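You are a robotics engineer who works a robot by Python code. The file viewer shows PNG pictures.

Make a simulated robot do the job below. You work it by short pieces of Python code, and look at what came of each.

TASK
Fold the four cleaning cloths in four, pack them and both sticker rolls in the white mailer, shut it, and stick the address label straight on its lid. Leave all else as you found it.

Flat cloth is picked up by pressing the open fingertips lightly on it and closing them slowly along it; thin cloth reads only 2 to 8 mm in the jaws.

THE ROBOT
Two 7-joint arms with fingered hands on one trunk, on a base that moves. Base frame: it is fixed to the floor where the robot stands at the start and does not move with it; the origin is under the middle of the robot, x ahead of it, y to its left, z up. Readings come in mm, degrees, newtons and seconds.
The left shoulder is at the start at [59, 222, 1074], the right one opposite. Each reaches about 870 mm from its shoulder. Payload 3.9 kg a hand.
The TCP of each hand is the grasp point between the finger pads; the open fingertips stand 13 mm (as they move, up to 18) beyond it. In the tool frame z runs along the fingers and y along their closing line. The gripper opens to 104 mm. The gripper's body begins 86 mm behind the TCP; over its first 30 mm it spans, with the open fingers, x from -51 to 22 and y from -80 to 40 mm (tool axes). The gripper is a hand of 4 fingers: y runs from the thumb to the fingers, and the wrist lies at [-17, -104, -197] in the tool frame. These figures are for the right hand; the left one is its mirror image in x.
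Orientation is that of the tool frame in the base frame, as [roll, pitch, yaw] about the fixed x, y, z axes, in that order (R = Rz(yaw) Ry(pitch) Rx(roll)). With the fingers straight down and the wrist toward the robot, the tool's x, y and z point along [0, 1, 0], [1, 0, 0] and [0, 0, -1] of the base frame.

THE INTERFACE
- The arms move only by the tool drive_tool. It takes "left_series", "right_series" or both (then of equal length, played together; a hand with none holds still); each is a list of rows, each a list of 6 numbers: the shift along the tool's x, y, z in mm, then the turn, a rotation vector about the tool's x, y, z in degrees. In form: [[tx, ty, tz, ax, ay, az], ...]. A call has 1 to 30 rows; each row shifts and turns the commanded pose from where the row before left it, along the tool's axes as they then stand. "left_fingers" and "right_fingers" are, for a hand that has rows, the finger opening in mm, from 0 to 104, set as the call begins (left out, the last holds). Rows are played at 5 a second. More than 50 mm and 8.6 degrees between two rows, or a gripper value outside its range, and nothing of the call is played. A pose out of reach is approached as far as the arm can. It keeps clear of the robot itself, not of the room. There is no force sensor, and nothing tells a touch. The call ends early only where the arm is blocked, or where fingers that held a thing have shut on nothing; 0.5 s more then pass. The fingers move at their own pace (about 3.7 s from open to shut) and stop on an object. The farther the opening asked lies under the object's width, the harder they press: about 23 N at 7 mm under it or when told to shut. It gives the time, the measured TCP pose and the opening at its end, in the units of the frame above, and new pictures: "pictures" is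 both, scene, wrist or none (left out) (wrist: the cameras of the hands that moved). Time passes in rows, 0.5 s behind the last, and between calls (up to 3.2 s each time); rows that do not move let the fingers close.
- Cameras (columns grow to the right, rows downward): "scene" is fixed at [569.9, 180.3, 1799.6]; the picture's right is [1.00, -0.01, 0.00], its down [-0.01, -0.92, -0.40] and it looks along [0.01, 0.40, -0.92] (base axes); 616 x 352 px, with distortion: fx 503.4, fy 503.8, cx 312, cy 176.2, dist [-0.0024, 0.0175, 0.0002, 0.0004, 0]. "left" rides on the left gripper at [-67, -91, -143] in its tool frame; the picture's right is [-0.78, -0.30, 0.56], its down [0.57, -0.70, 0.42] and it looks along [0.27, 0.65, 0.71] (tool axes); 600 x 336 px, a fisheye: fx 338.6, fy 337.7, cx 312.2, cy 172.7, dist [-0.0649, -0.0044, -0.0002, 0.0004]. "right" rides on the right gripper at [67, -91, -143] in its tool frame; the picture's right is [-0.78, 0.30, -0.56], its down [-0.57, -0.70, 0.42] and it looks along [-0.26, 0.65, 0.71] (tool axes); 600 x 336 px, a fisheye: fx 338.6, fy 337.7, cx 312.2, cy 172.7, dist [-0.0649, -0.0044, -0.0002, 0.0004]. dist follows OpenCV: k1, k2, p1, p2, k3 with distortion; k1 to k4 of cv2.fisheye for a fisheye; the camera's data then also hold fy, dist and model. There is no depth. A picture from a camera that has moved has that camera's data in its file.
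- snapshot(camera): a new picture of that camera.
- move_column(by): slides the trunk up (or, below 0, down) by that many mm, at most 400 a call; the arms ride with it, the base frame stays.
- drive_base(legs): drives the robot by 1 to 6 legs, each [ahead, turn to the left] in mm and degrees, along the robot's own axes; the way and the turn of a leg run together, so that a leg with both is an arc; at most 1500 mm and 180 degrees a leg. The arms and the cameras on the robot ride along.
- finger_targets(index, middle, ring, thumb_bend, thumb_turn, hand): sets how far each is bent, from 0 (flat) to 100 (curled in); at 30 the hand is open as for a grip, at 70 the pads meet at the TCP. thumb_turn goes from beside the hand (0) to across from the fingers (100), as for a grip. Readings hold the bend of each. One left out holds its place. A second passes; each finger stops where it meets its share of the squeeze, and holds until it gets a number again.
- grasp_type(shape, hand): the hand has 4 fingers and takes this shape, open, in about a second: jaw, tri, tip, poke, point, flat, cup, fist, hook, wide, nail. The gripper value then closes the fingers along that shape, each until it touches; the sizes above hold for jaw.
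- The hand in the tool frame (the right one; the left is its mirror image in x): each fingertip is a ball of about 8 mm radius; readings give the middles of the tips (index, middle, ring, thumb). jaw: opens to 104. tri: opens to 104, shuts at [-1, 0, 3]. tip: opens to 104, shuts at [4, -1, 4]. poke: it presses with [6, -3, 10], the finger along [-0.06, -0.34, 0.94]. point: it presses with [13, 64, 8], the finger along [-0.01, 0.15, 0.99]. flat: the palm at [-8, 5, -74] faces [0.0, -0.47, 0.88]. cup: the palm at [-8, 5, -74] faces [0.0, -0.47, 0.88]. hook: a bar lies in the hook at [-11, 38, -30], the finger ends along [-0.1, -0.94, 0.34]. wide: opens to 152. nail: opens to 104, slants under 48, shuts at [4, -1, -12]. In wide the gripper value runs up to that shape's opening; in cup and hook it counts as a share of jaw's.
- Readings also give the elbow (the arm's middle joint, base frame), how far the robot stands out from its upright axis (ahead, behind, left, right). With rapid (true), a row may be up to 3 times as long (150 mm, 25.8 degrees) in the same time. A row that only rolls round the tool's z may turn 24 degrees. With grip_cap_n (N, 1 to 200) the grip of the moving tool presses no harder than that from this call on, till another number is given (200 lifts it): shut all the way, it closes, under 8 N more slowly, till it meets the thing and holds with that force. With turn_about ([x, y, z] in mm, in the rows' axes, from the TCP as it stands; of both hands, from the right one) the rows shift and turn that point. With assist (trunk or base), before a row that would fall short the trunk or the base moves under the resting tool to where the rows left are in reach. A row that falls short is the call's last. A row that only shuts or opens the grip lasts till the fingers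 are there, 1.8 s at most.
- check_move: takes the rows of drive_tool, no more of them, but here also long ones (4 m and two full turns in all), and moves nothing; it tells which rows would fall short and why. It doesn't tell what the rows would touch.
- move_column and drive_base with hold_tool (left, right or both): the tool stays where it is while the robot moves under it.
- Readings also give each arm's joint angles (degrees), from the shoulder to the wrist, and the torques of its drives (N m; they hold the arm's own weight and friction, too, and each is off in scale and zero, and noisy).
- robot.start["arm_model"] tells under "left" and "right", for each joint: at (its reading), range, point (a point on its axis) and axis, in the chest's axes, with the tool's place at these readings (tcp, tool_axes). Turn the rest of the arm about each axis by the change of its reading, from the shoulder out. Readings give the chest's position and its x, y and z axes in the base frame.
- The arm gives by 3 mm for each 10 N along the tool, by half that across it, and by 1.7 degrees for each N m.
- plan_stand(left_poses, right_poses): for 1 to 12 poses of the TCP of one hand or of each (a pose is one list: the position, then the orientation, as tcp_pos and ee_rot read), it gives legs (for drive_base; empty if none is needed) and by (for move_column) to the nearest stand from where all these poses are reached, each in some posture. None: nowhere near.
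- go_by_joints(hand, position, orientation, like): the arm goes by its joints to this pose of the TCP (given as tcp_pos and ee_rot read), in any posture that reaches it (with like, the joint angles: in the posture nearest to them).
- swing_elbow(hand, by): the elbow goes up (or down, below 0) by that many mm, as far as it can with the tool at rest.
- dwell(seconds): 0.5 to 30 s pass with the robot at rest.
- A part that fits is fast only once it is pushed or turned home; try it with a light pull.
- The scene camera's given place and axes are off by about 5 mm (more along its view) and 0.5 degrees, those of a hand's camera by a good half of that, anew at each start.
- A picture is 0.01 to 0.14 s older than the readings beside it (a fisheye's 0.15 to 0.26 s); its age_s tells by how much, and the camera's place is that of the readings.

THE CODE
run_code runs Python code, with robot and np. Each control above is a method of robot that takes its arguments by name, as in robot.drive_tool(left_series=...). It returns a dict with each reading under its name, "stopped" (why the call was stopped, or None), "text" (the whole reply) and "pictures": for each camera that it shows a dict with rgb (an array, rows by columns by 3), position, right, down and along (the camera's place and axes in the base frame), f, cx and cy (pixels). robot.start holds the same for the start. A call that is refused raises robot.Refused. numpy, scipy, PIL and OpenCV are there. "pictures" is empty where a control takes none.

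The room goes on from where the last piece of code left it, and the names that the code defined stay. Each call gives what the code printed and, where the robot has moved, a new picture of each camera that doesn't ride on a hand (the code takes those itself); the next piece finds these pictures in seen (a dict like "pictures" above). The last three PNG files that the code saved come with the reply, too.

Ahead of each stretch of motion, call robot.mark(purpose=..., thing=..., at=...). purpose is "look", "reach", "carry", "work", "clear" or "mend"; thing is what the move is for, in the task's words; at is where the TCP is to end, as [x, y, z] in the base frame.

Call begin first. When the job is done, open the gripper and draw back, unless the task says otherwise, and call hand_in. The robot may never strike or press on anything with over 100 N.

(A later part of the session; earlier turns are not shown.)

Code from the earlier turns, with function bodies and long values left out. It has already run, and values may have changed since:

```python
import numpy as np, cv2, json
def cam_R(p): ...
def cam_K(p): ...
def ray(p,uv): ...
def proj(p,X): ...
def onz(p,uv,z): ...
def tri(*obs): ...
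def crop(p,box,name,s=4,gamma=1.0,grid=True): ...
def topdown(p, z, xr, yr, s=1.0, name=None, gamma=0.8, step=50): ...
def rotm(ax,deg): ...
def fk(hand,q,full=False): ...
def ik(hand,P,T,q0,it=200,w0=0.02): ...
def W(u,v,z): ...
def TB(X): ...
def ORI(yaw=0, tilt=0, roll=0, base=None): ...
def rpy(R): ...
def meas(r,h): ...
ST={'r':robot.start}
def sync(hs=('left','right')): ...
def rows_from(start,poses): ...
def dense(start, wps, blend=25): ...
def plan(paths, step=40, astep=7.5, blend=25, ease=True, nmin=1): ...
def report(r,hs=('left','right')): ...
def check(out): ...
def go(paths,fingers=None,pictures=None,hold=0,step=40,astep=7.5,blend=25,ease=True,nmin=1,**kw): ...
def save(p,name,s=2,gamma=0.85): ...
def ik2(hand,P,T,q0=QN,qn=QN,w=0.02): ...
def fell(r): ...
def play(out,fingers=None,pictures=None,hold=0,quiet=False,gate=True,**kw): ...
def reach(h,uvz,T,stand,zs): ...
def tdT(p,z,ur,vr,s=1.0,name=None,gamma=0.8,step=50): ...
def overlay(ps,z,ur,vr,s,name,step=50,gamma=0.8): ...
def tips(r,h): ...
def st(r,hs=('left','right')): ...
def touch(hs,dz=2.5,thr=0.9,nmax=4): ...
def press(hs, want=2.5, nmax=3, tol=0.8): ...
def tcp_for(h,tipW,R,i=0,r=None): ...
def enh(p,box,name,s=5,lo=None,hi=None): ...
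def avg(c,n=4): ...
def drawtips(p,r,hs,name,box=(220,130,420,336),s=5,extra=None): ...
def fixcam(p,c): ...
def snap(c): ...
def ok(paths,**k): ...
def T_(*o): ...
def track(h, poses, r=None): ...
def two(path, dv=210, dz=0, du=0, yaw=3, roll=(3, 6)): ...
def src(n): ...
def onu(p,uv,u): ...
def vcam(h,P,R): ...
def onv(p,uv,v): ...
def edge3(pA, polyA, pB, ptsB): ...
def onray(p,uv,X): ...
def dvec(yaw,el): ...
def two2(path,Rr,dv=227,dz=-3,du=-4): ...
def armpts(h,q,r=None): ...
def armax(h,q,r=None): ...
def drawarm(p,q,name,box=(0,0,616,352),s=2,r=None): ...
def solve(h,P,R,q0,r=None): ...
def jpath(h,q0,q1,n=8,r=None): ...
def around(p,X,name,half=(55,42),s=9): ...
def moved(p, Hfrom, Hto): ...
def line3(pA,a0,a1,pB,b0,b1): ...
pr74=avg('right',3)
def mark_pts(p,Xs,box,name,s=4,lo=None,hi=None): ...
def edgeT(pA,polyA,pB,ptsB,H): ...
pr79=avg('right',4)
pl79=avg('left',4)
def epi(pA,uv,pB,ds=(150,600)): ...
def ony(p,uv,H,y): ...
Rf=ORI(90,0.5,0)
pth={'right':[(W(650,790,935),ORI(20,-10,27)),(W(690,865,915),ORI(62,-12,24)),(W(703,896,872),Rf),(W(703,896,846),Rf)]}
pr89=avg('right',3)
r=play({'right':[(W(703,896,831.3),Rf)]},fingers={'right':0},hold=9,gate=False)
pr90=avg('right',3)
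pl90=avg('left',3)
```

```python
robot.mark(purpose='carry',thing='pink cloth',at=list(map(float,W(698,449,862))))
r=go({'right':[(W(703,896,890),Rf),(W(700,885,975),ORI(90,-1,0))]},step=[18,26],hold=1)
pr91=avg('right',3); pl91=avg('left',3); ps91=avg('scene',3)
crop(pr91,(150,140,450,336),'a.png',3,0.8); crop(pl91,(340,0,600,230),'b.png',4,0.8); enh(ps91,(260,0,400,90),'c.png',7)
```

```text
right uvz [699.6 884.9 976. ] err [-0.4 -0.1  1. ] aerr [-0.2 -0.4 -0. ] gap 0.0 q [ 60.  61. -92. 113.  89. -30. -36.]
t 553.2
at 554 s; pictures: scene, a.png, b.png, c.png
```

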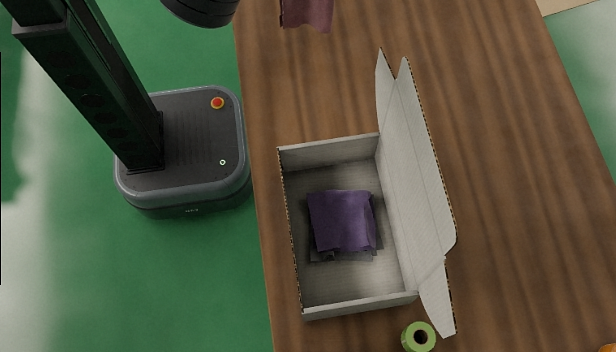

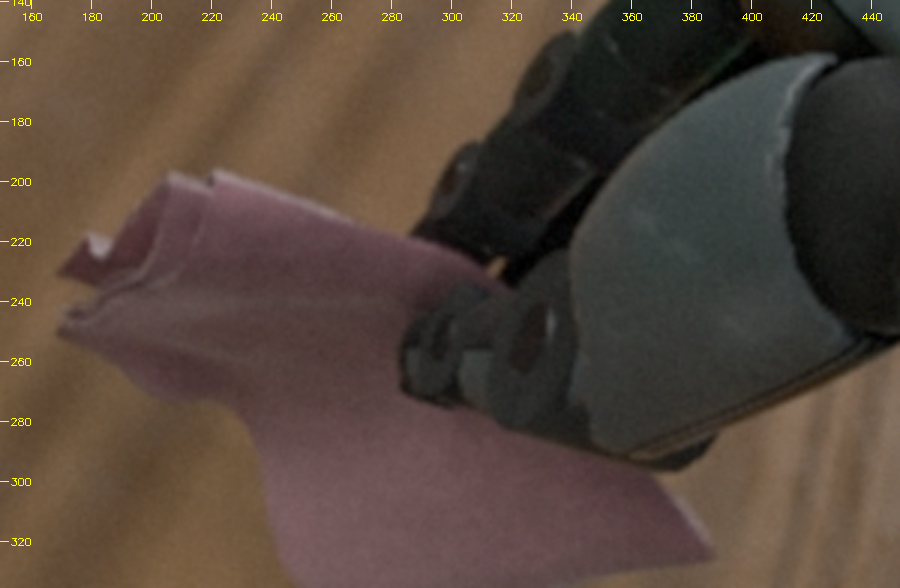

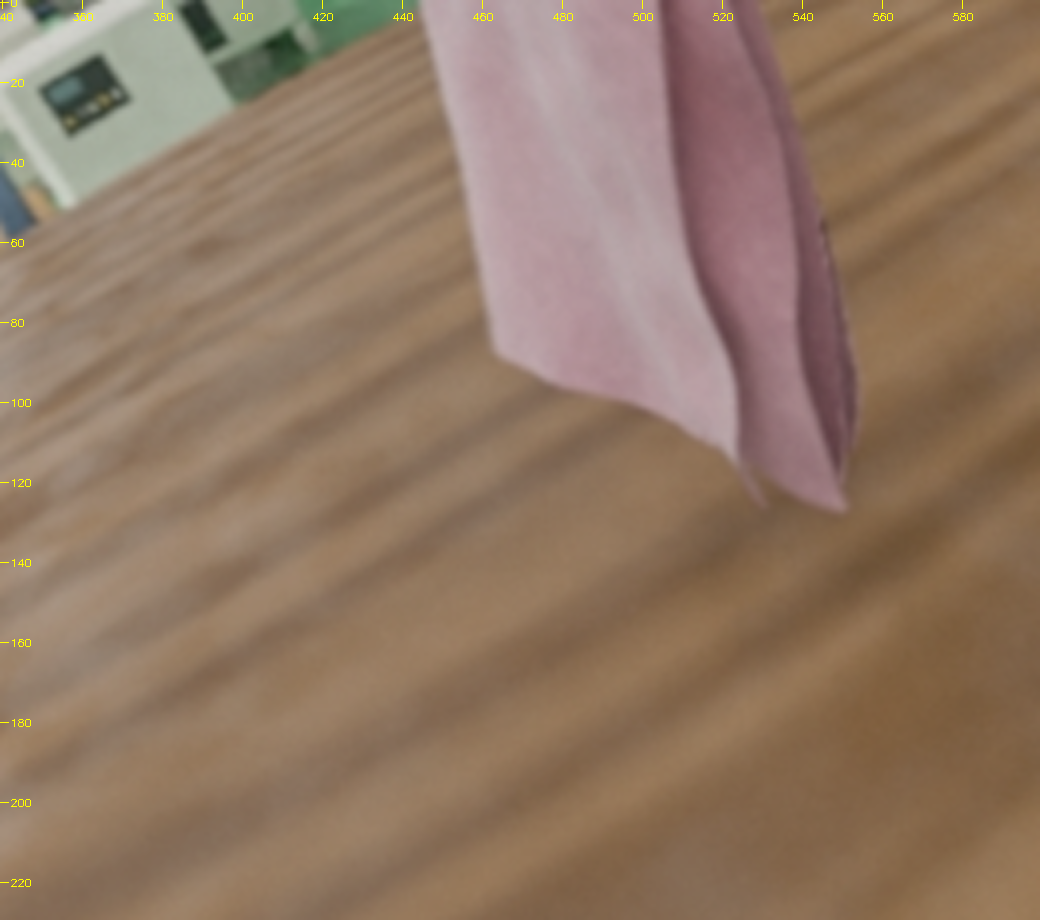

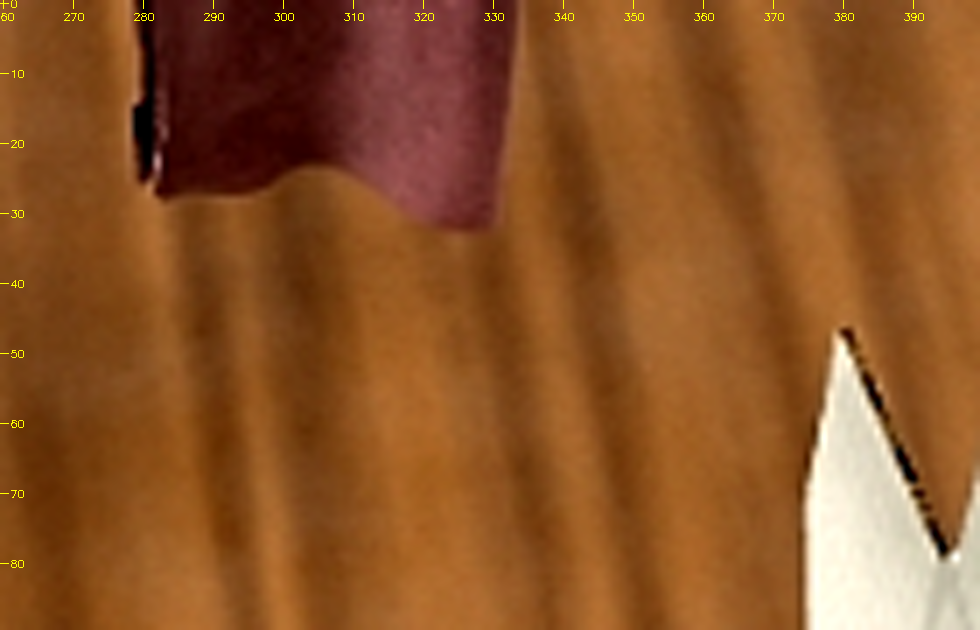

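```python
cp=[(696,830,1020,ORI(90,-4)),(692,680,1078,ORI(90,-15)),(696,490,1080,ORI(89,-28)),(698,345,1034,ORI(89,-30)),(698,324,977,ORI(89,-32)),(698,351,942,ORI(89,-30)),(698,416,880,ORI(90,-27)),(698,450,863,ORI(90,-25))]
pth={'right':[(W(u,v,z),R) for u,v,z,R in cp]}
pn=plan(pth,step=[30,36,36,36,25,18,18,14],blend=40); print(ok(pth,blend=40),len(pn['right']))
qq=track('right',pn['right']); print(qq[::4].round())
for i in range(0,len(qq),4):
    a=armpts('right',qq[i,:7]); print(TB(pn['right'][i][0]).round(),'wrist',a[5].round(),'elbow',a[3].round())
```

```text
ok 30
[[  61.   63.  -91.  114.   92.  -32.  -38.    0.    0.]
 [  65.   81.  -88.  123.  101.  -42.  -47.    0.    0.]
 [  66.   95.  -87.  120.  106.  -53.  -61.    0.    0.]
 [  64.   98.  -89.  106.  106.  -58.  -75.    0.    0.]
 [  57.   89.  -90.   77.  115.  -58.  -99.    0.    0.]
 [  51.   78.  -90.   64.  117.  -53. -104.    0.    0.]
 [  48.   73.  -91.   65.  117.  -48. -101.    0.    0.]
 [  47.   69.  -92.   67.  117.  -44.  -98.    0.    0.]]
[699. 873. 984.] wrist [ 716.  775. 1184.] elbow [ 534.  537. 1370.]
[ 694.  761. 1047.] wrist [ 711.  689. 1257.] elbow [ 477.  492. 1433.]
[ 693.  623. 1079.] wrist [ 710.  588. 1298.] elbow [ 423.  474. 1469.]
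[ 696.  480. 1075.] wrist [ 713.  480. 1298.] elbow [ 407.  470. 1472.]
[ 698.  350. 1029.] wrist [ 715.  359. 1251.] elbow [ 438.  474. 1436.]
[698. 344. 952.] wrist [ 715.  353. 1174.] elbow [ 467.  488. 1385.]
[698. 394. 901.] wrist [ 715.  394. 1124.] elbow [ 477.  497. 1361.]
[698. 444. 866.] wrist [ 715.  434. 1088.] elbow [ 484.  506. 1344.]
at 557 s; pictures: scene
```

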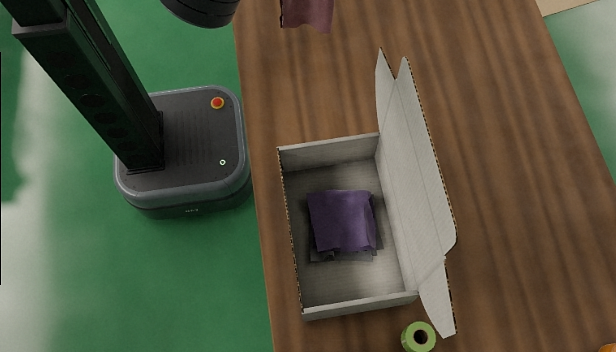

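```python
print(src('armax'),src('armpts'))
def housing(h,q):
    a=armpts(h,q); ax=armax(h,q)
    return a,ax
for i in range(12,len(qq),3):
    a,ax=housing('right',qq[i,:7]); j6=np.array(ax)[5]
    print(TB(pn['right'][i][0]).round(),'wrist',a[5].round(),'j6',np.round(j6,2),'long end',(a[5]-105*j6).round(),'short end',(a[5]+40*j6).round())
q_old=np.array([66,93,-118,82,-25,40,74.]); a,ax=housing('right',q_old); print('old',a[5].round(),np.round(ax[5],2))
```

```text
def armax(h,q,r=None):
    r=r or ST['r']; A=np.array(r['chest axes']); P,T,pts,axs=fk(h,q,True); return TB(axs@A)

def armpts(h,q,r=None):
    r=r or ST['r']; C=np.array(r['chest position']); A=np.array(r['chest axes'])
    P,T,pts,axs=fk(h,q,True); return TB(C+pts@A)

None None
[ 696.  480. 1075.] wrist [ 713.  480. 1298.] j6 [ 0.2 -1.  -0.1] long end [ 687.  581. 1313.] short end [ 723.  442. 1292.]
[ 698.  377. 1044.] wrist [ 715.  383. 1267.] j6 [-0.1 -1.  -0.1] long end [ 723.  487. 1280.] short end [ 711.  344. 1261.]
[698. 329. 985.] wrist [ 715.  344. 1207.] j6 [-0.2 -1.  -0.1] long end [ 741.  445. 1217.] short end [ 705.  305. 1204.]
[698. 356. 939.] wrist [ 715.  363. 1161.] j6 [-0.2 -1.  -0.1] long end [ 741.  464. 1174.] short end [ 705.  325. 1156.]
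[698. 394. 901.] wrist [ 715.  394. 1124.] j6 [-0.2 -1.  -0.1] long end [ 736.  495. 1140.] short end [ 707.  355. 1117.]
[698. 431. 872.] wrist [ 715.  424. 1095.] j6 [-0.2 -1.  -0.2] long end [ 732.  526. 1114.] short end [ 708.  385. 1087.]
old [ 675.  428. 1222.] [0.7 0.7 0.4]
at 557 s; pictures: none, as the robot has not moved
```

```python
r=play(pn,hold=1); st(r,['right'])
pr92=avg('right',3); ps92=avg('scene',3)
crop(pr92,(0,0,600,336),'a.png',2,0.7); enh(ps92,(270,130,440,330),'c.png',5)
```

```text
right uvz [698.4 449.5 865.5] err [ 0.4 -0.5  2.5] aerr [-0.1 -0.2 -0. ] gap 0.0 q [ 48.  69. -93.  68. 117. -43. -98.]
t 567.1
right err [ 0.4 -0.5  2.5] tipz [858.8 859.  865.6 866.1] gap 0.0 tq [10.38, 11.58, 5.55, -1.72, -0.32, -0.15, -0.06] bend [69.0, 71.0, 72.0, 70.0, 100.0]
at 567 s; pictures: scene, a.png, c.png
```

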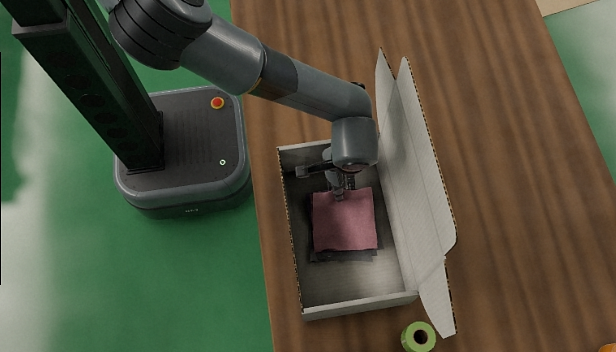

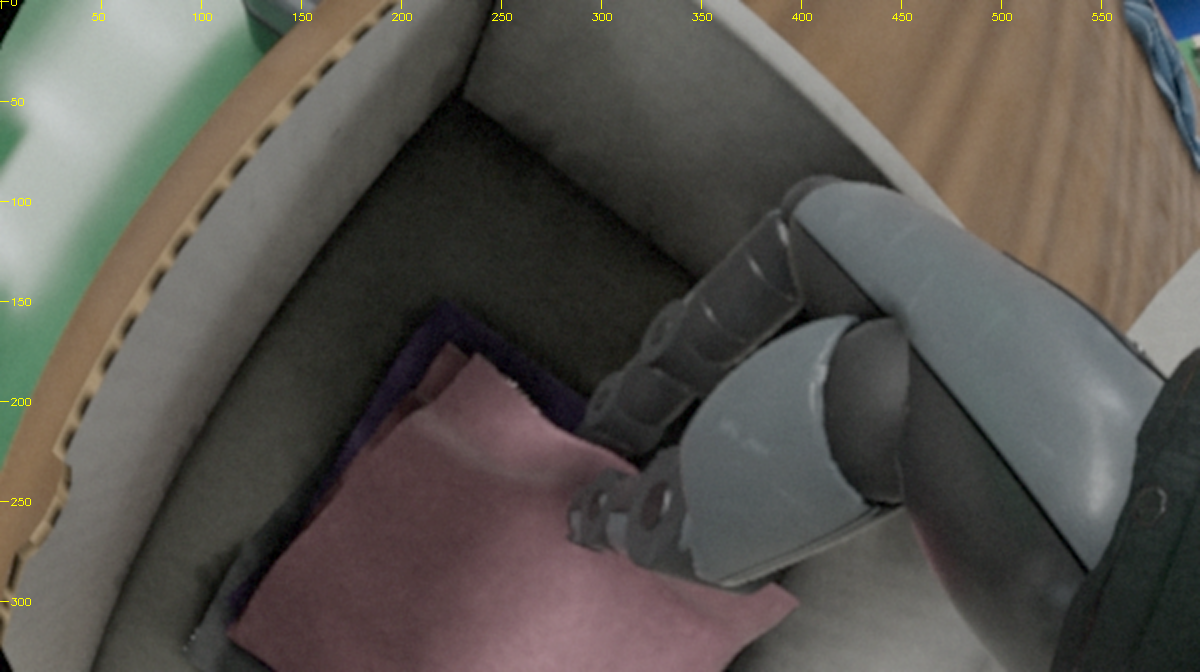

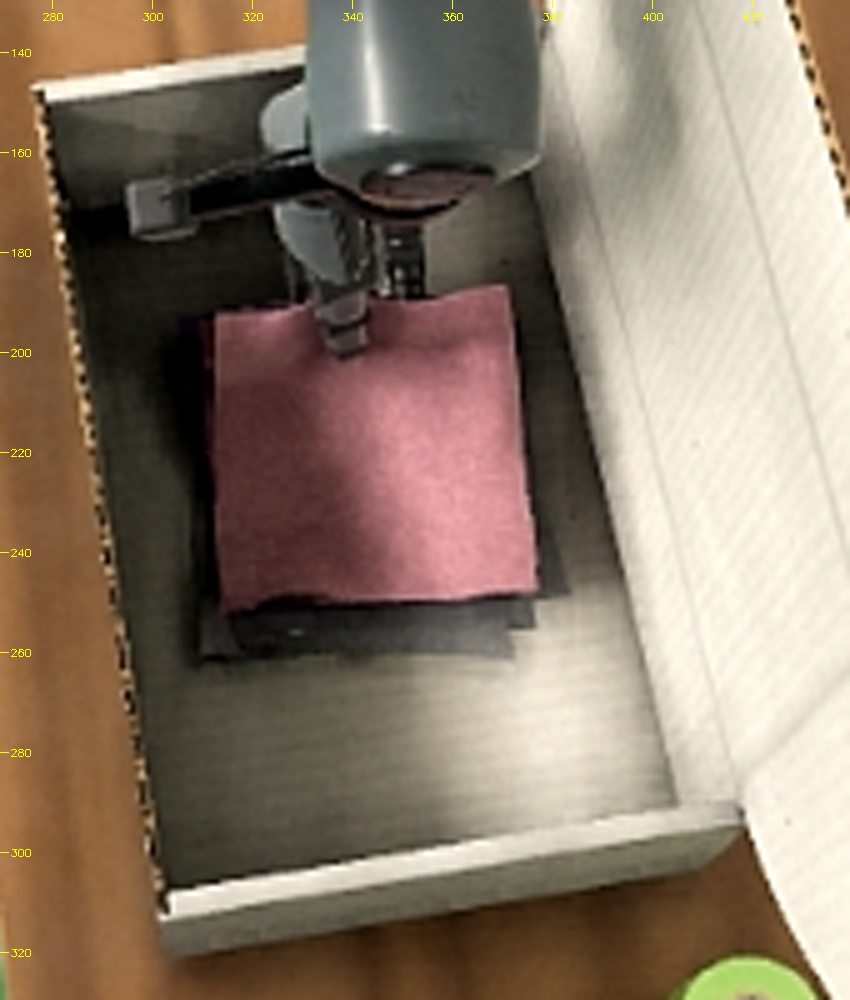

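```python
robot.mark(purpose='clear',thing='pink cloth',at=list(map(float,W(688,485,1010))))
r=play({'right':[]},fingers={'right':24},hold=5,quiet=True)
pth={'right':[(W(698,461,884),ORI(90,-25)),(W(694,458,934),ORI(88,-25,2)),(W(688,485,1010),ORI(78,-22,8))]}
print(ok(pth))
r=go(pth,step=[14,25,35],blend=12)
pr93=avg('right',3); ps93=avg('scene',3)
crop(pr93,(0,0,600,336),'a.png',2,0.7); enh(ps93,(270,130,440,330),'c.png',5)
```

```text
ok
right uvz [ 688.2  485.3 1012.5] err [0.2 0.3 2.5] aerr [-0.4 -0.2  0.3] gap 24.2 q [ 61.  88. -93.  92. 117. -56. -72.]
t 570.9
at 571 s; pictures: scene, a.png, c.png
```

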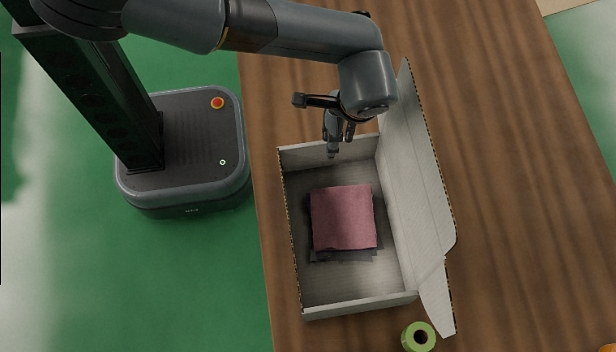

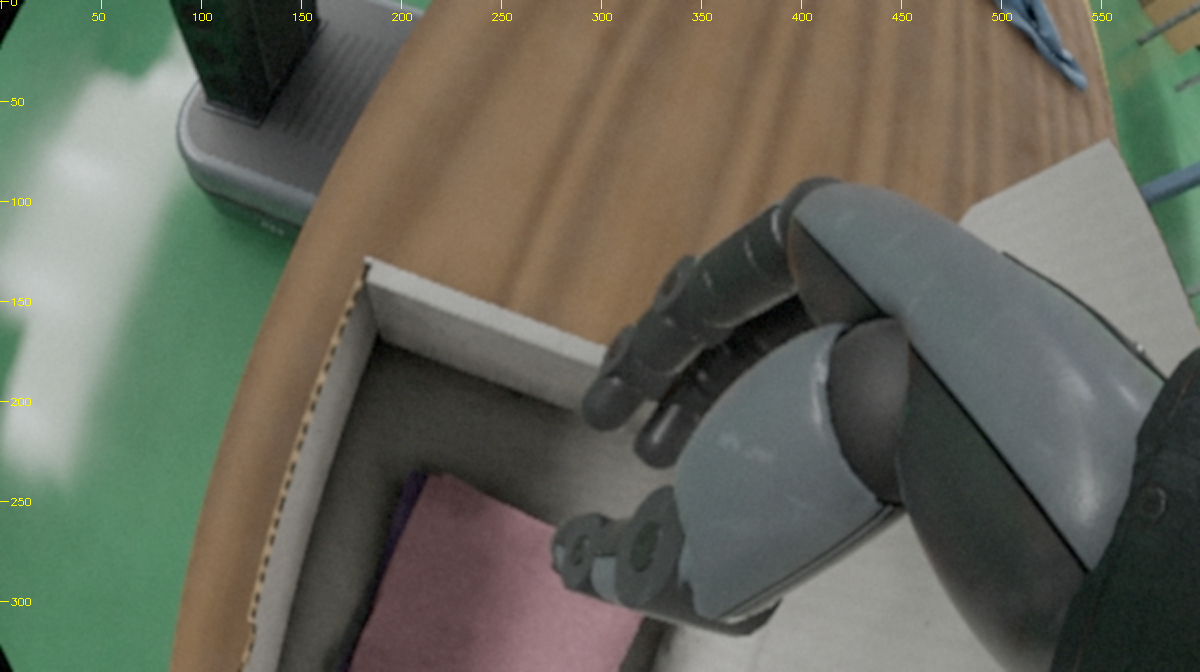

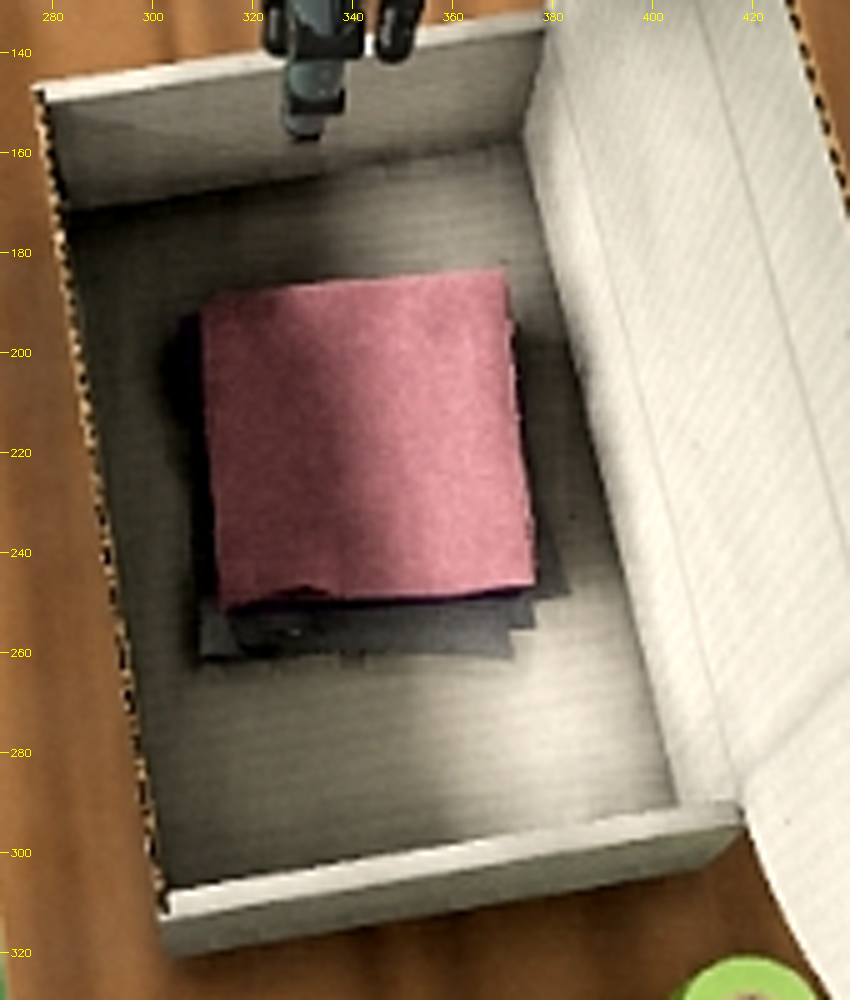

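```python
enh(pl79,(25,30,150,140),'a.png',8)
enh(pr74,(245,120,360,255),'b.png',7)
enh(pr79,(275,55,410,125),'c.png',8)
print(TB(pl79['position']),TB(pr74['position']),TB(pr79['position']))
```

```text
[ 670.9 1167.8 1073.4] [ 670.7  849.1 1128.5] [ 694.6  823.2 1332.3]
at 571 s; pictures: a.png, b.png, c.png
```

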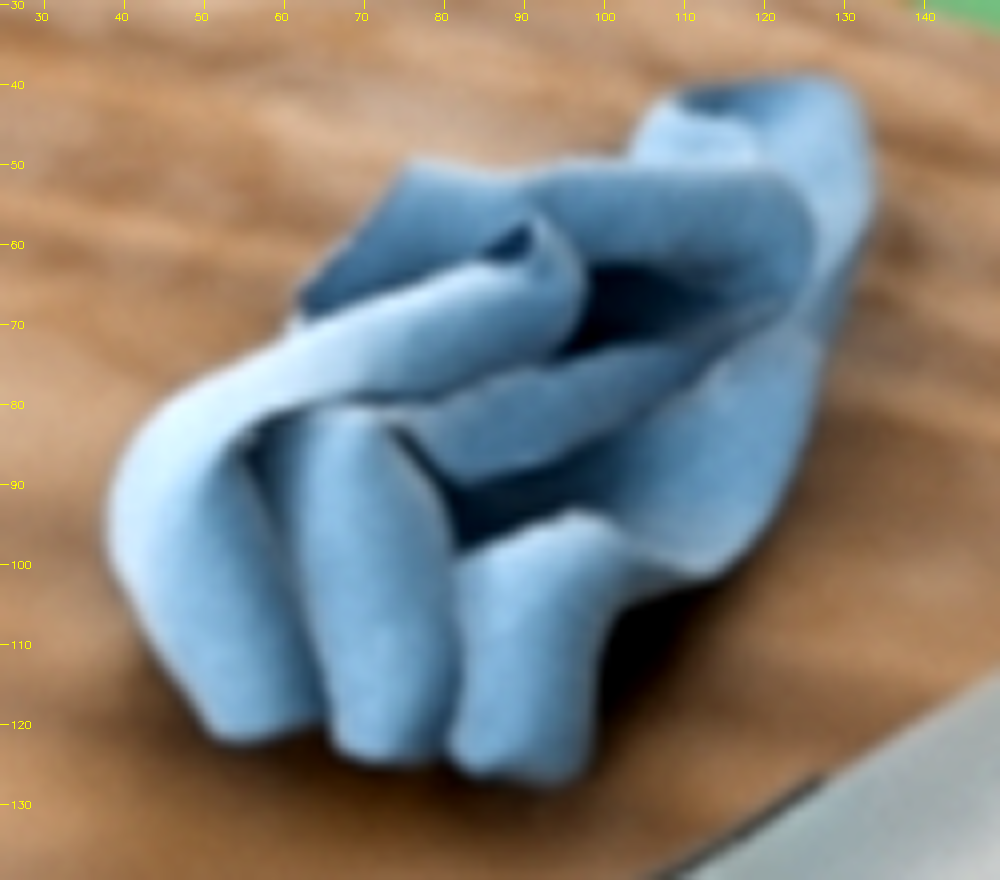

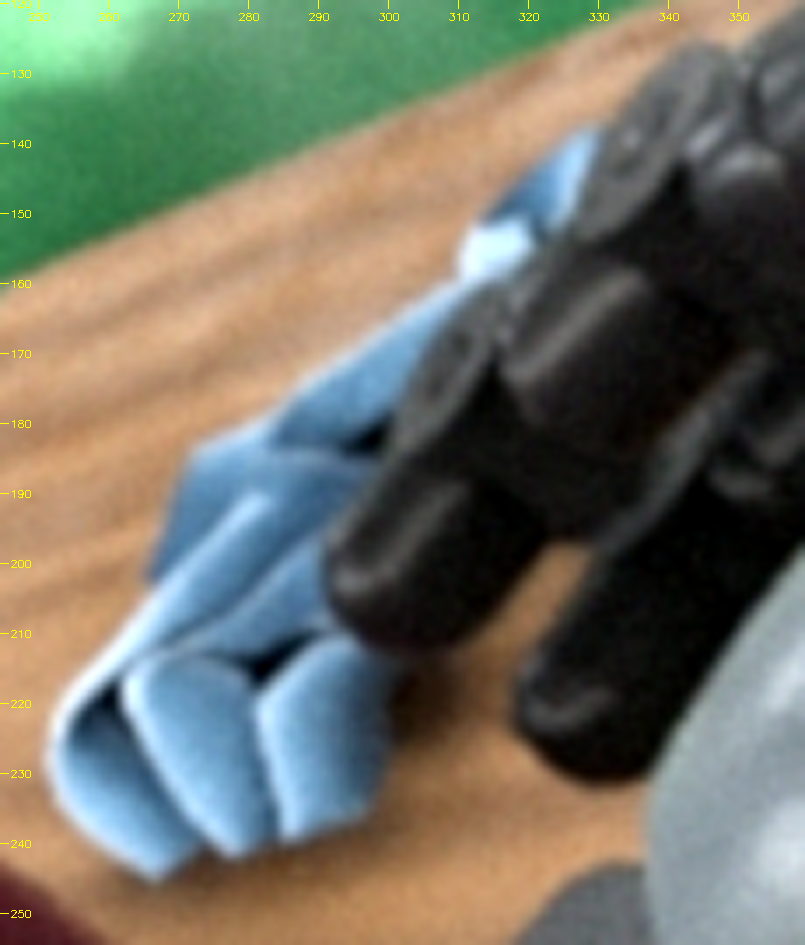

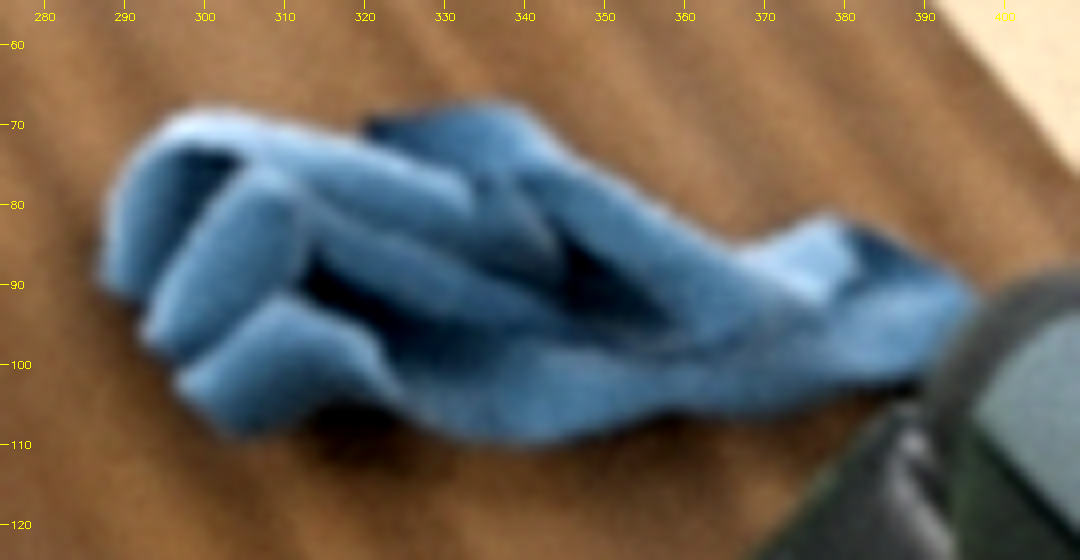

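```python
for nm,a,b,c in [('humpR top',(96,94),(308,92),(293,210)),('humpR foot L',(82,124),(296,102),(285,239)),('humpR foot R',(96,127),(307,109),(297,235)),('humpM top',(67,80),(308,75),(269,213)),('humpL top',(45,80),(298,68),(255,220)),('hem low',(114,101),(333,110),None),('hem arch',(102,106),(318,104),None),('mid ridge end',(91,55),(335,76),(282,190))]:
    o=[(pl79,a),(pr79,b)]+([(pr74,c)] if c else [])
    X,e=tri(*o); print(nm,TB(X),e)
for t in (10,20,28):
    for z in (850,):
        pth={'left':[(W(800,1090,930),ORI(0,20,-2)),(W(995,1100,900),ORI(-10,t,0)),(W(995,1100,z),ORI(-10,t,0))]}
        print(t,ok(pth))
```

```text
humpR top [ 999.9 1140.9  849.4] [[1.9, 4.4], [6.3, 1.2], [-7.8, 4.2]]
humpR foot L [ 972.2 1152.5  825.8] [[1.0, 4.1], [0.9, -1.7], [-0.6, -0.4]]
humpR foot R [ 984.4 1134.5  817.7] [[0.2, 2.0], [-1.2, -1.3], [1.3, -1.9]]
humpM top [1016.1 1185.3  850.3] [[0.3, 3.9], [2.3, 0.2], [-3.4, 0.2]]
humpL top [1009.1 1214.2  848.8] [[1.0, 4.6], [2.4, -1.1], [-2.7, 1.0]]
hem low [1035.8 1111.8  821.4] [[1.0, 3.1], [0.7, -2.0]]
hem arch [1008.2 1129.9  830.4] [[0.9, 2.8], [0.6, -1.8]]
mid ridge end [1059.3 1161.4  860.6] [[-0.2, 7.1], [0.5, -0.8], [-2.8, -3.3]]
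10 left hand would fall short: row 13 (row 13: the arm is stretched; short by 19.0 mm and 0.0 degrees; the last pose is in reach with
20 left hand would fall short: row 12 (row 12: the arm can't take that pose from this posture; short by 19.0 mm and 0.0 degrees; the 
28 left hand would fall short: row 13 (row 13: the arm is stretched; short by 17.0 mm and 0.0 degrees; the last pose is in reach with
at 571 s; pictures: scene
```

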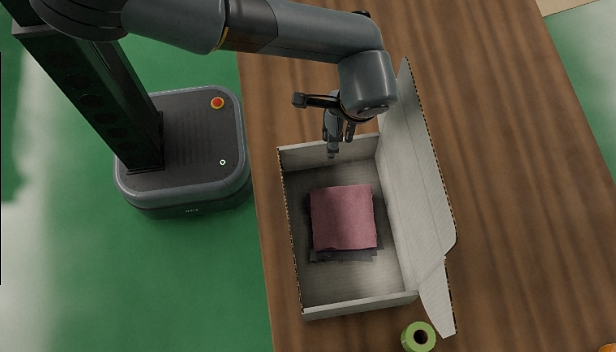

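```python
def hull(h,q,P,R):
    a=armpts(h,q); j6=np.array(armax(h,q))[5]; sg=1 if h=='right' else -1
    pts=[(a[5]+s*j6,37) for s in (-105,-70,-35,0,40)] if h=='right' else [(a[5]+s*j6,37) for s in (-105,-70,-35,0,40,70,105)]
    for s in np.linspace(0,1,6): pts.append((a[3]+(a[5]-80*j6*(1 if h=='right' else 0)-a[3])*s,55))
    for x,y,z,rad in [(67,-91,-143,28),(-17,-104,-197,40),(-10,-60,-130,40),(-35,20,-90,22),(10,20,-90,22),(-35,35,-45,14),(12,35,-45,14),(-35,15,0,10),(12,15,3,10),(0,-15,2,10),(0,-40,-50,18)]:
        pts.append((TB(P+R@np.array([x*sg,y,z])),rad))
    return pts
def boxdist(X,lo,hi):
    d=np.maximum(np.maximum(np.array(lo)-X,X-np.array(hi)),0); return np.linalg.norm(d)
OBST={'lid':((795,217,823),(802,537,1215)),'dustL':((795,537,925),(802,628,1095)),'dustR':((795,128,925),(802,217,1095)),
      'front':((590,217,823),(596,537,926)),'wallL':((590,529,823),(800,537,926)),'wallR':((590,217,823),(800,226,926)),'table':((527,-68,700),(1280,1362,822))}
def clearance(h,poses,obst=None,verbose=True):
    obst=obst or OBST; qq=track(h,poses); best={}
    for i,((P,R),q) in enumerate(zip(poses,qq)):
        for k,(X,rad) in enumerate(hull(h,q[:7],P,R)):
            for n,(lo,hi) in obst.items():
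                d=boxdist(X,lo,hi)-rad
                if n not in best or d<best[n][0]: best[n]=(round(d),i,k)
    if verbose: print(h,best,'end q',qq[-1].round())
    return qq
pth={'right':[(W(655,620,1045),ORI(50,-14,22)),(W(672,780,1030),ORI(18,0,62))],
     'left':[(W(760,1095,965),ORI(-2,20,-2)),(W(955,1135,975),ORI(-10,15,0))]}
pn=plan(pth,step=40,blend=50); print(ok(pth)); qq=clearance('right',pn['right']); print(qq[::2].round())
```

```text
ok
right {'lid': (27, 0, 10), 'dustL': (29, 0, 14), 'dustR': (210, 0, 4), 'front': (104, 0, 19), 'wallL': (72, 0, 18), 'wallR': (264, 0, 20), 'table': (167, 13, 18)} end q [ 18.  78. -52. 102. 164. -35. -40.   1.   0.]
[[ 61.  88. -93.  93. 119. -55. -69.   0.   0.]
 [ 62.  91. -92. 100. 123. -53. -56.   0.   0.]
 [ 63.  94. -93. 107. 127. -48. -42.   0.   0.]
 [ 60.  93. -91. 107. 138. -44. -39.   0.   0.]
 [ 55.  90. -88. 104. 152. -41. -43.   0.   0.]
 [ 46.  87. -81. 102. 164. -39. -46.   4.   1.]
 [ 22.  80. -56. 102. 164. -36. -41.   2.   1.]]
at 571 s; pictures: scene
```

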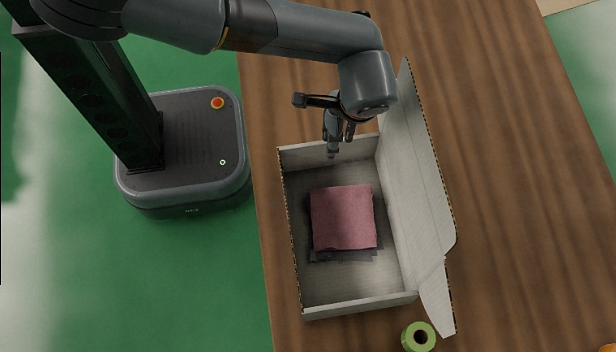

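```python
for e in [(W(680,770,1080),ORI(15,-8,15)),(W(690,780,1050),ORI(5,-10,10)),(W(690,780,1050),ORI(0,-15,25))]:
    pth={'right':[(W(665,620,1045),ORI(45,-18,10)),e],
         'left':[(W(760,1095,965),ORI(-2,20,-2)),(W(955,1135,975),ORI(-10,15,0))]}
    pn=plan(pth,step=40,blend=50); print(ok(pth)); qq=clearance('right',pn['right']); print(qq[::3].round())
    q2=track('right',plan({'right':pth['right']+[(W(675,800,950),ORI(15,0,72))]})['right']); print('then level',q2[-1].round())
```

```text
ok
right {'lid': (29, 0, 14), 'dustL': (29, 0, 14), 'dustR': (214, 0, 4), 'front': (105, 0, 19), 'wallL': (72, 0, 18), 'wallR': (265, 0, 20), 'table': (172, 0, 18)} end q [ 56.  95. -93. 138.  40. -29.  72.   0.   0.]
[[ 61.  89. -93.  94. 117. -54. -68.   0.   0.]
 [ 64.  96. -95. 113. 110. -43. -34.   0.   0.]
 [ 65.  99. -97. 128.  89. -31.   8.   0.   0.]
 [ 58.  96. -94. 137.  46. -28.  63.   0.   0.]]
then level [  43.   62. -111.   86.   47.   52.   84.    0.    0.]
ok
right {'lid': (29, 0, 14), 'dustL': (29, 0, 14), 'dustR': (215, 0, 4), 'front': (105, 0, 19), 'wallL': (72, 0, 18), 'wallR': (265, 0, 20), 'table': (172, 0, 18)} end q [ 52.  86. -91. 135.  29. -42.  87.   0.   0.]
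[[ 61.  89. -93.  94. 117. -54. -67.   0.   0.]
 [ 64.  96. -95. 114. 109. -42. -31.   0.   0.]
 [ 64.  97. -98. 129.  77. -30.  21.   0.   0.]
 [ 54.  89. -93. 135.  33. -39.  80.   0.   0.]]
then level [ 28.  63. -90.  83.  28.  47.  94.   0.   0.]
ok
right {'lid': (29, 0, 14), 'dustL': (29, 0, 14), 'dustR': (214, 0, 4), 'front': (105, 0, 19), 'wallL': (72, 0, 18), 'wallR': (265, 0, 20), 'table': (172, 0, 18)} end q [ 50.  90. -91. 132.  39. -28.  91.   0.   0.]
[[ 61.  89. -93.  94. 117. -54. -68.   0.   0.]
 [ 64.  96. -95. 113. 110. -43. -34.   0.   0.]
 [ 65.  97. -97. 124.  95. -33.   3.   0.   0.]
 [ 61.  95. -98. 130.  68. -25.  49.   0.   0.]
 [ 50.  90. -91. 132.  39. -28.  91.   0.   0.]]
then level [ 32.  63. -96.  84.  34.  48.  91.   0.   0.]
at 571 s; pictures: scene
```

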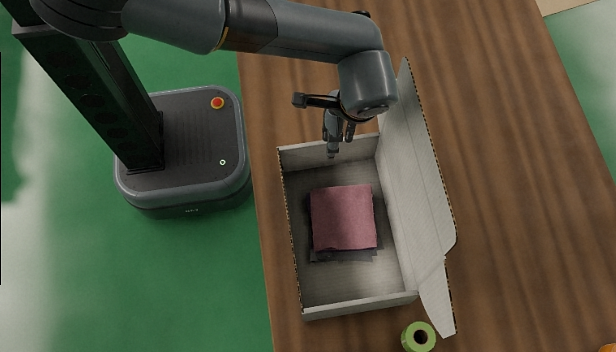

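```python
robot.mark(purpose='reach',thing='blue cloth',at=list(map(float,W(995,1140,845))))
pth={'right':[(W(665,620,1045),ORI(45,-18,10)),(W(685,775,1075),ORI(12,-8,15))],
     'left':[(W(760,1095,965),ORI(-2,20,-2)),(W(945,1135,985),ORI(-10,15,0))]}
r=go(pth,fingers={'left':30,'right':28},step=40,blend=50)
pl94=avg('left',4); pr94=avg('right',3)
crop(pl94,(0,0,600,336),'a.png',2,0.8); around(pl94,W(1030,1150,840),'b.png',(90,70),6)
print(TB(np.array(r['right_elbow'])))
```

```text
right uvz [ 684.7  775.9 1076.2] err [-0.3  0.9  1.2] aerr [-0.  -0.2 -0. ] gap 28.2 q [ 57.  94. -94. 138.  36. -31.  78.]
left uvz [ 944.3 1136.1  986.4] err [-0.7  1.1  1.4] aerr [-0.  -0.1  0.1] gap 27.8 q [ 38.  46. -66.  80.   4. -31.  74.]
t 573.7
b.png [369. 262.] [ 809.3 1092.  1101.1]
[ 416.8  468.4 1446.9]
at 574 s; pictures: scene, a.png, b.png
```

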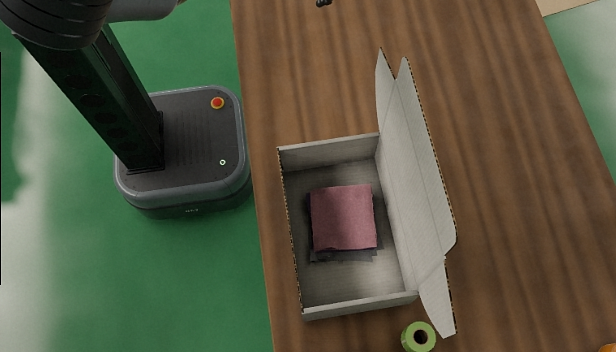

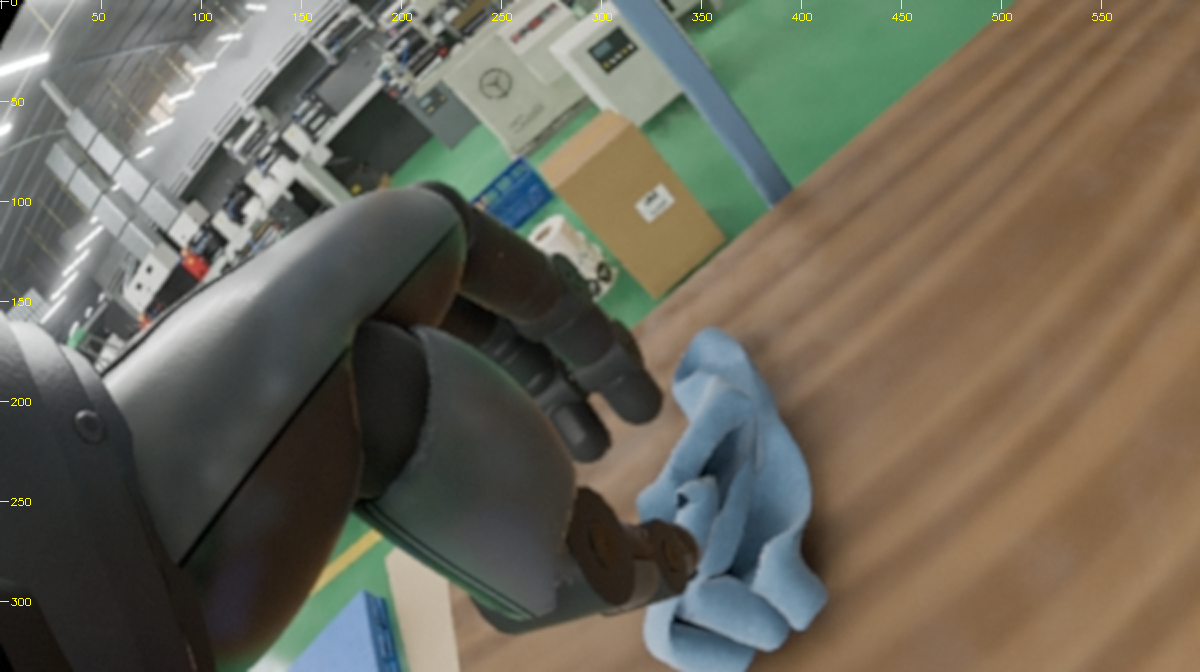

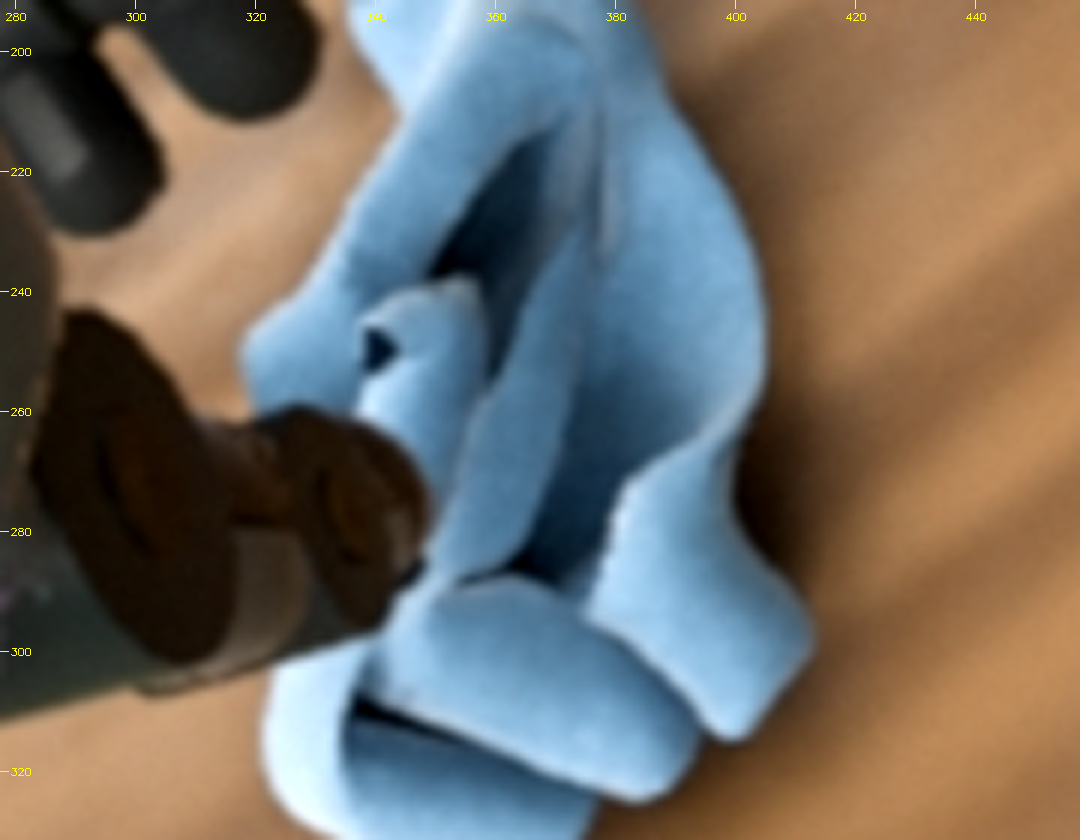

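```python
enh(pl94,(355,240,425,325),'a.png',12,20,200)
for nm,a,b in [('corner',(82,99.5),(375,294)),('top bend',(96,94),(382,272)),('hem low',(114,101),(403,258)),('foot L',(83,125),(399,315)),('foot R',(97,126),(413,298)),('arch',(102,106),(399.5,273))]:
    X,e=tri((pl79,a),(pl94,b)); print(nm,TB(X),e)
X,e=tri((pr79,(308,91.5)),(pl94,(375,294))); print(TB(X),e)
X,e=tri((pr74,(282,219)),(pl94,(375,294))); print(TB(X),e)
around(pr94,W(1030,1150,840),'b.png',(70,50),8)
```

```text
corner [ 985.1 1159.4  852.7] [[1.1, 1.4], [-2.3, 0.3]]
top bend [1000.1 1143.   853.2] [[1.1, 1.2], [-2.2, 0.3]]
hem low [ 998.8 1119.   850.2] [[0.6, 0.6], [-1.1, 0.2]]
foot L [ 957.1 1152.6  841.1] [[1.0, 1.1], [-1.9, 0.3]]
foot R [ 965.4 1134.8  836.3] [[1.1, 1.1], [-2.0, 0.3]]
arch [ 993.5 1131.7  843.2] [[1.3, 1.3], [-2.4, 0.4]]
[1004.1 1165.   825.1] [[-0.3, 0.3], [-0.6, -0.6]]
[1001.9 1160.6  834.5] [[-0.8, 3.0], [-0.9, -4.8]]
b.png [213.  13.] [ 613.4  788.8 1243.1]
at 574 s; pictures: a.png, b.png
```

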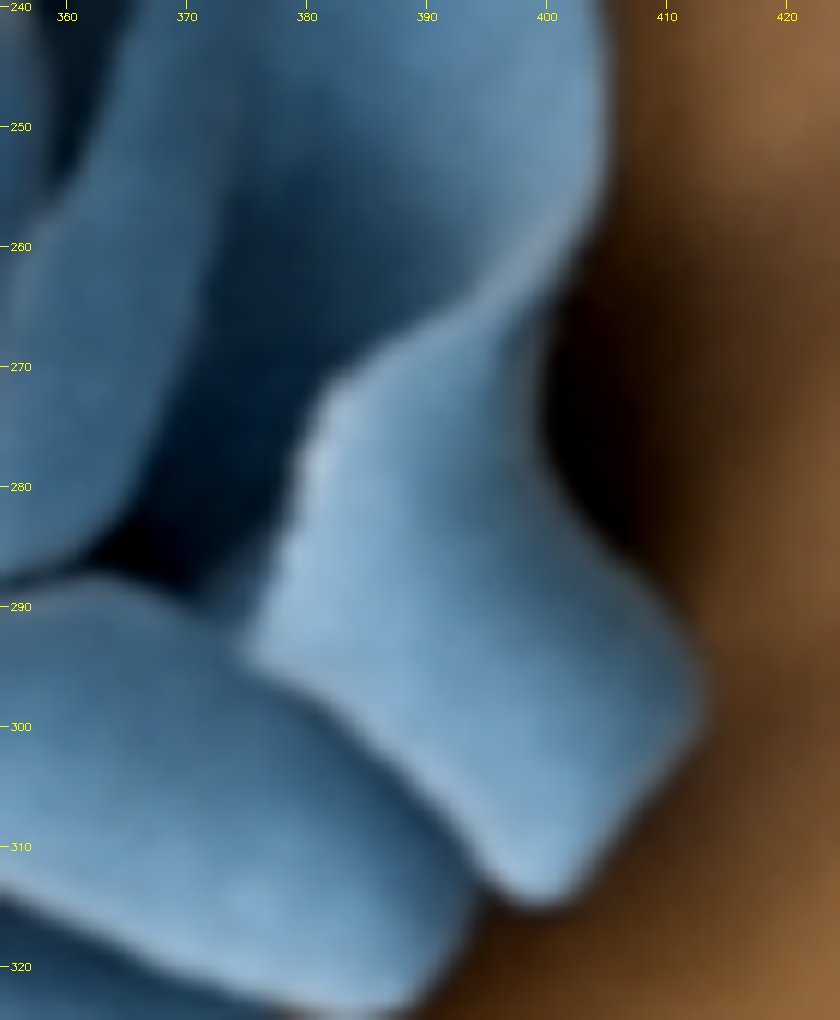

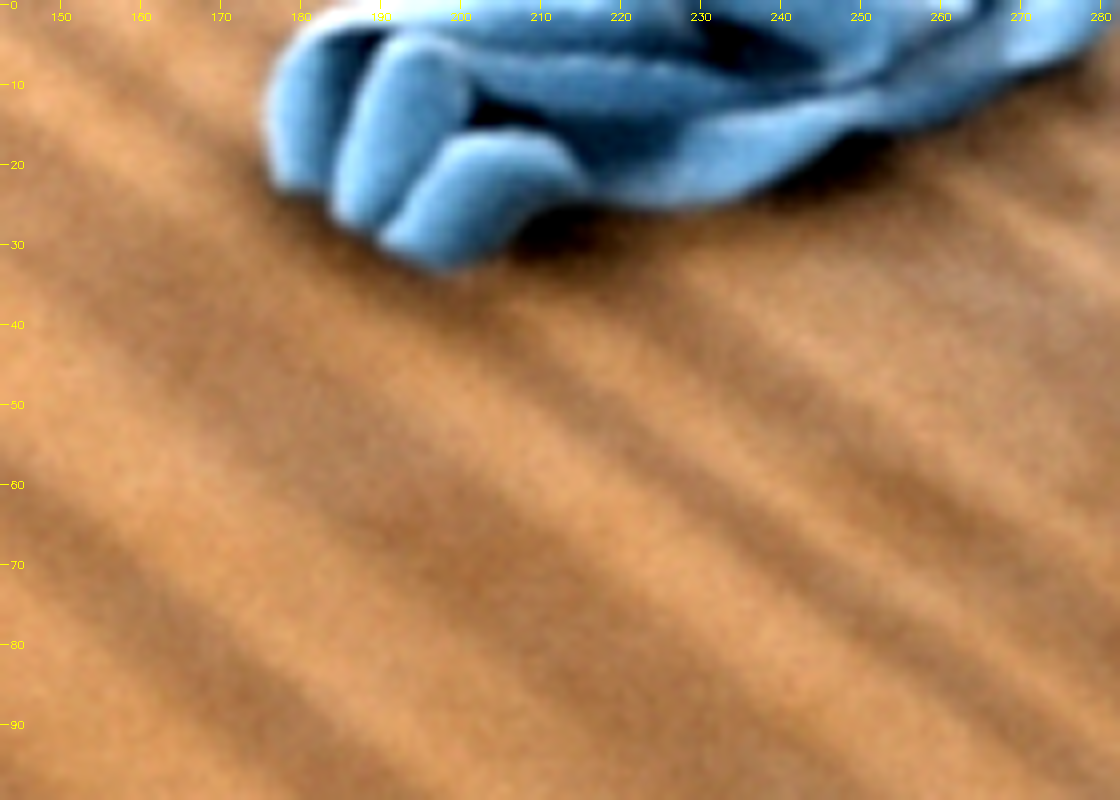

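```python
r=robot.move_column(by=-80); ST['r']=r; sync(); print(r['stopped']); report(r,['left','right'])
pl95=avg('left',4); pr95=avg('right',4)
crop(pl95,(0,0,600,336),'a.png',2,0.8); around(pl95,W(1020,1150,840),'b.png',(60,70),7)
enh(pl94,(325,155,405,235),'c.png',12,20,220)
```

```text
None
left uvz [ 944.4 1135.8  906.8] err [0. 0. 0.] aerr [0. 0. 0.] gap 27.8 q [ 39.  46. -66.  80.   4. -31.  74.]
right uvz [684.5 776.1 996.9] err [0. 0. 0.] aerr [0. 0. 0.] gap 28.2 q [ 56.  94. -93. 138.  36. -31.  78.]
t 575.3
b.png [325. 231.] [ 809.4 1091.4 1021.5]
at 575 s; pictures: scene, a.png, b.png, c.png
```

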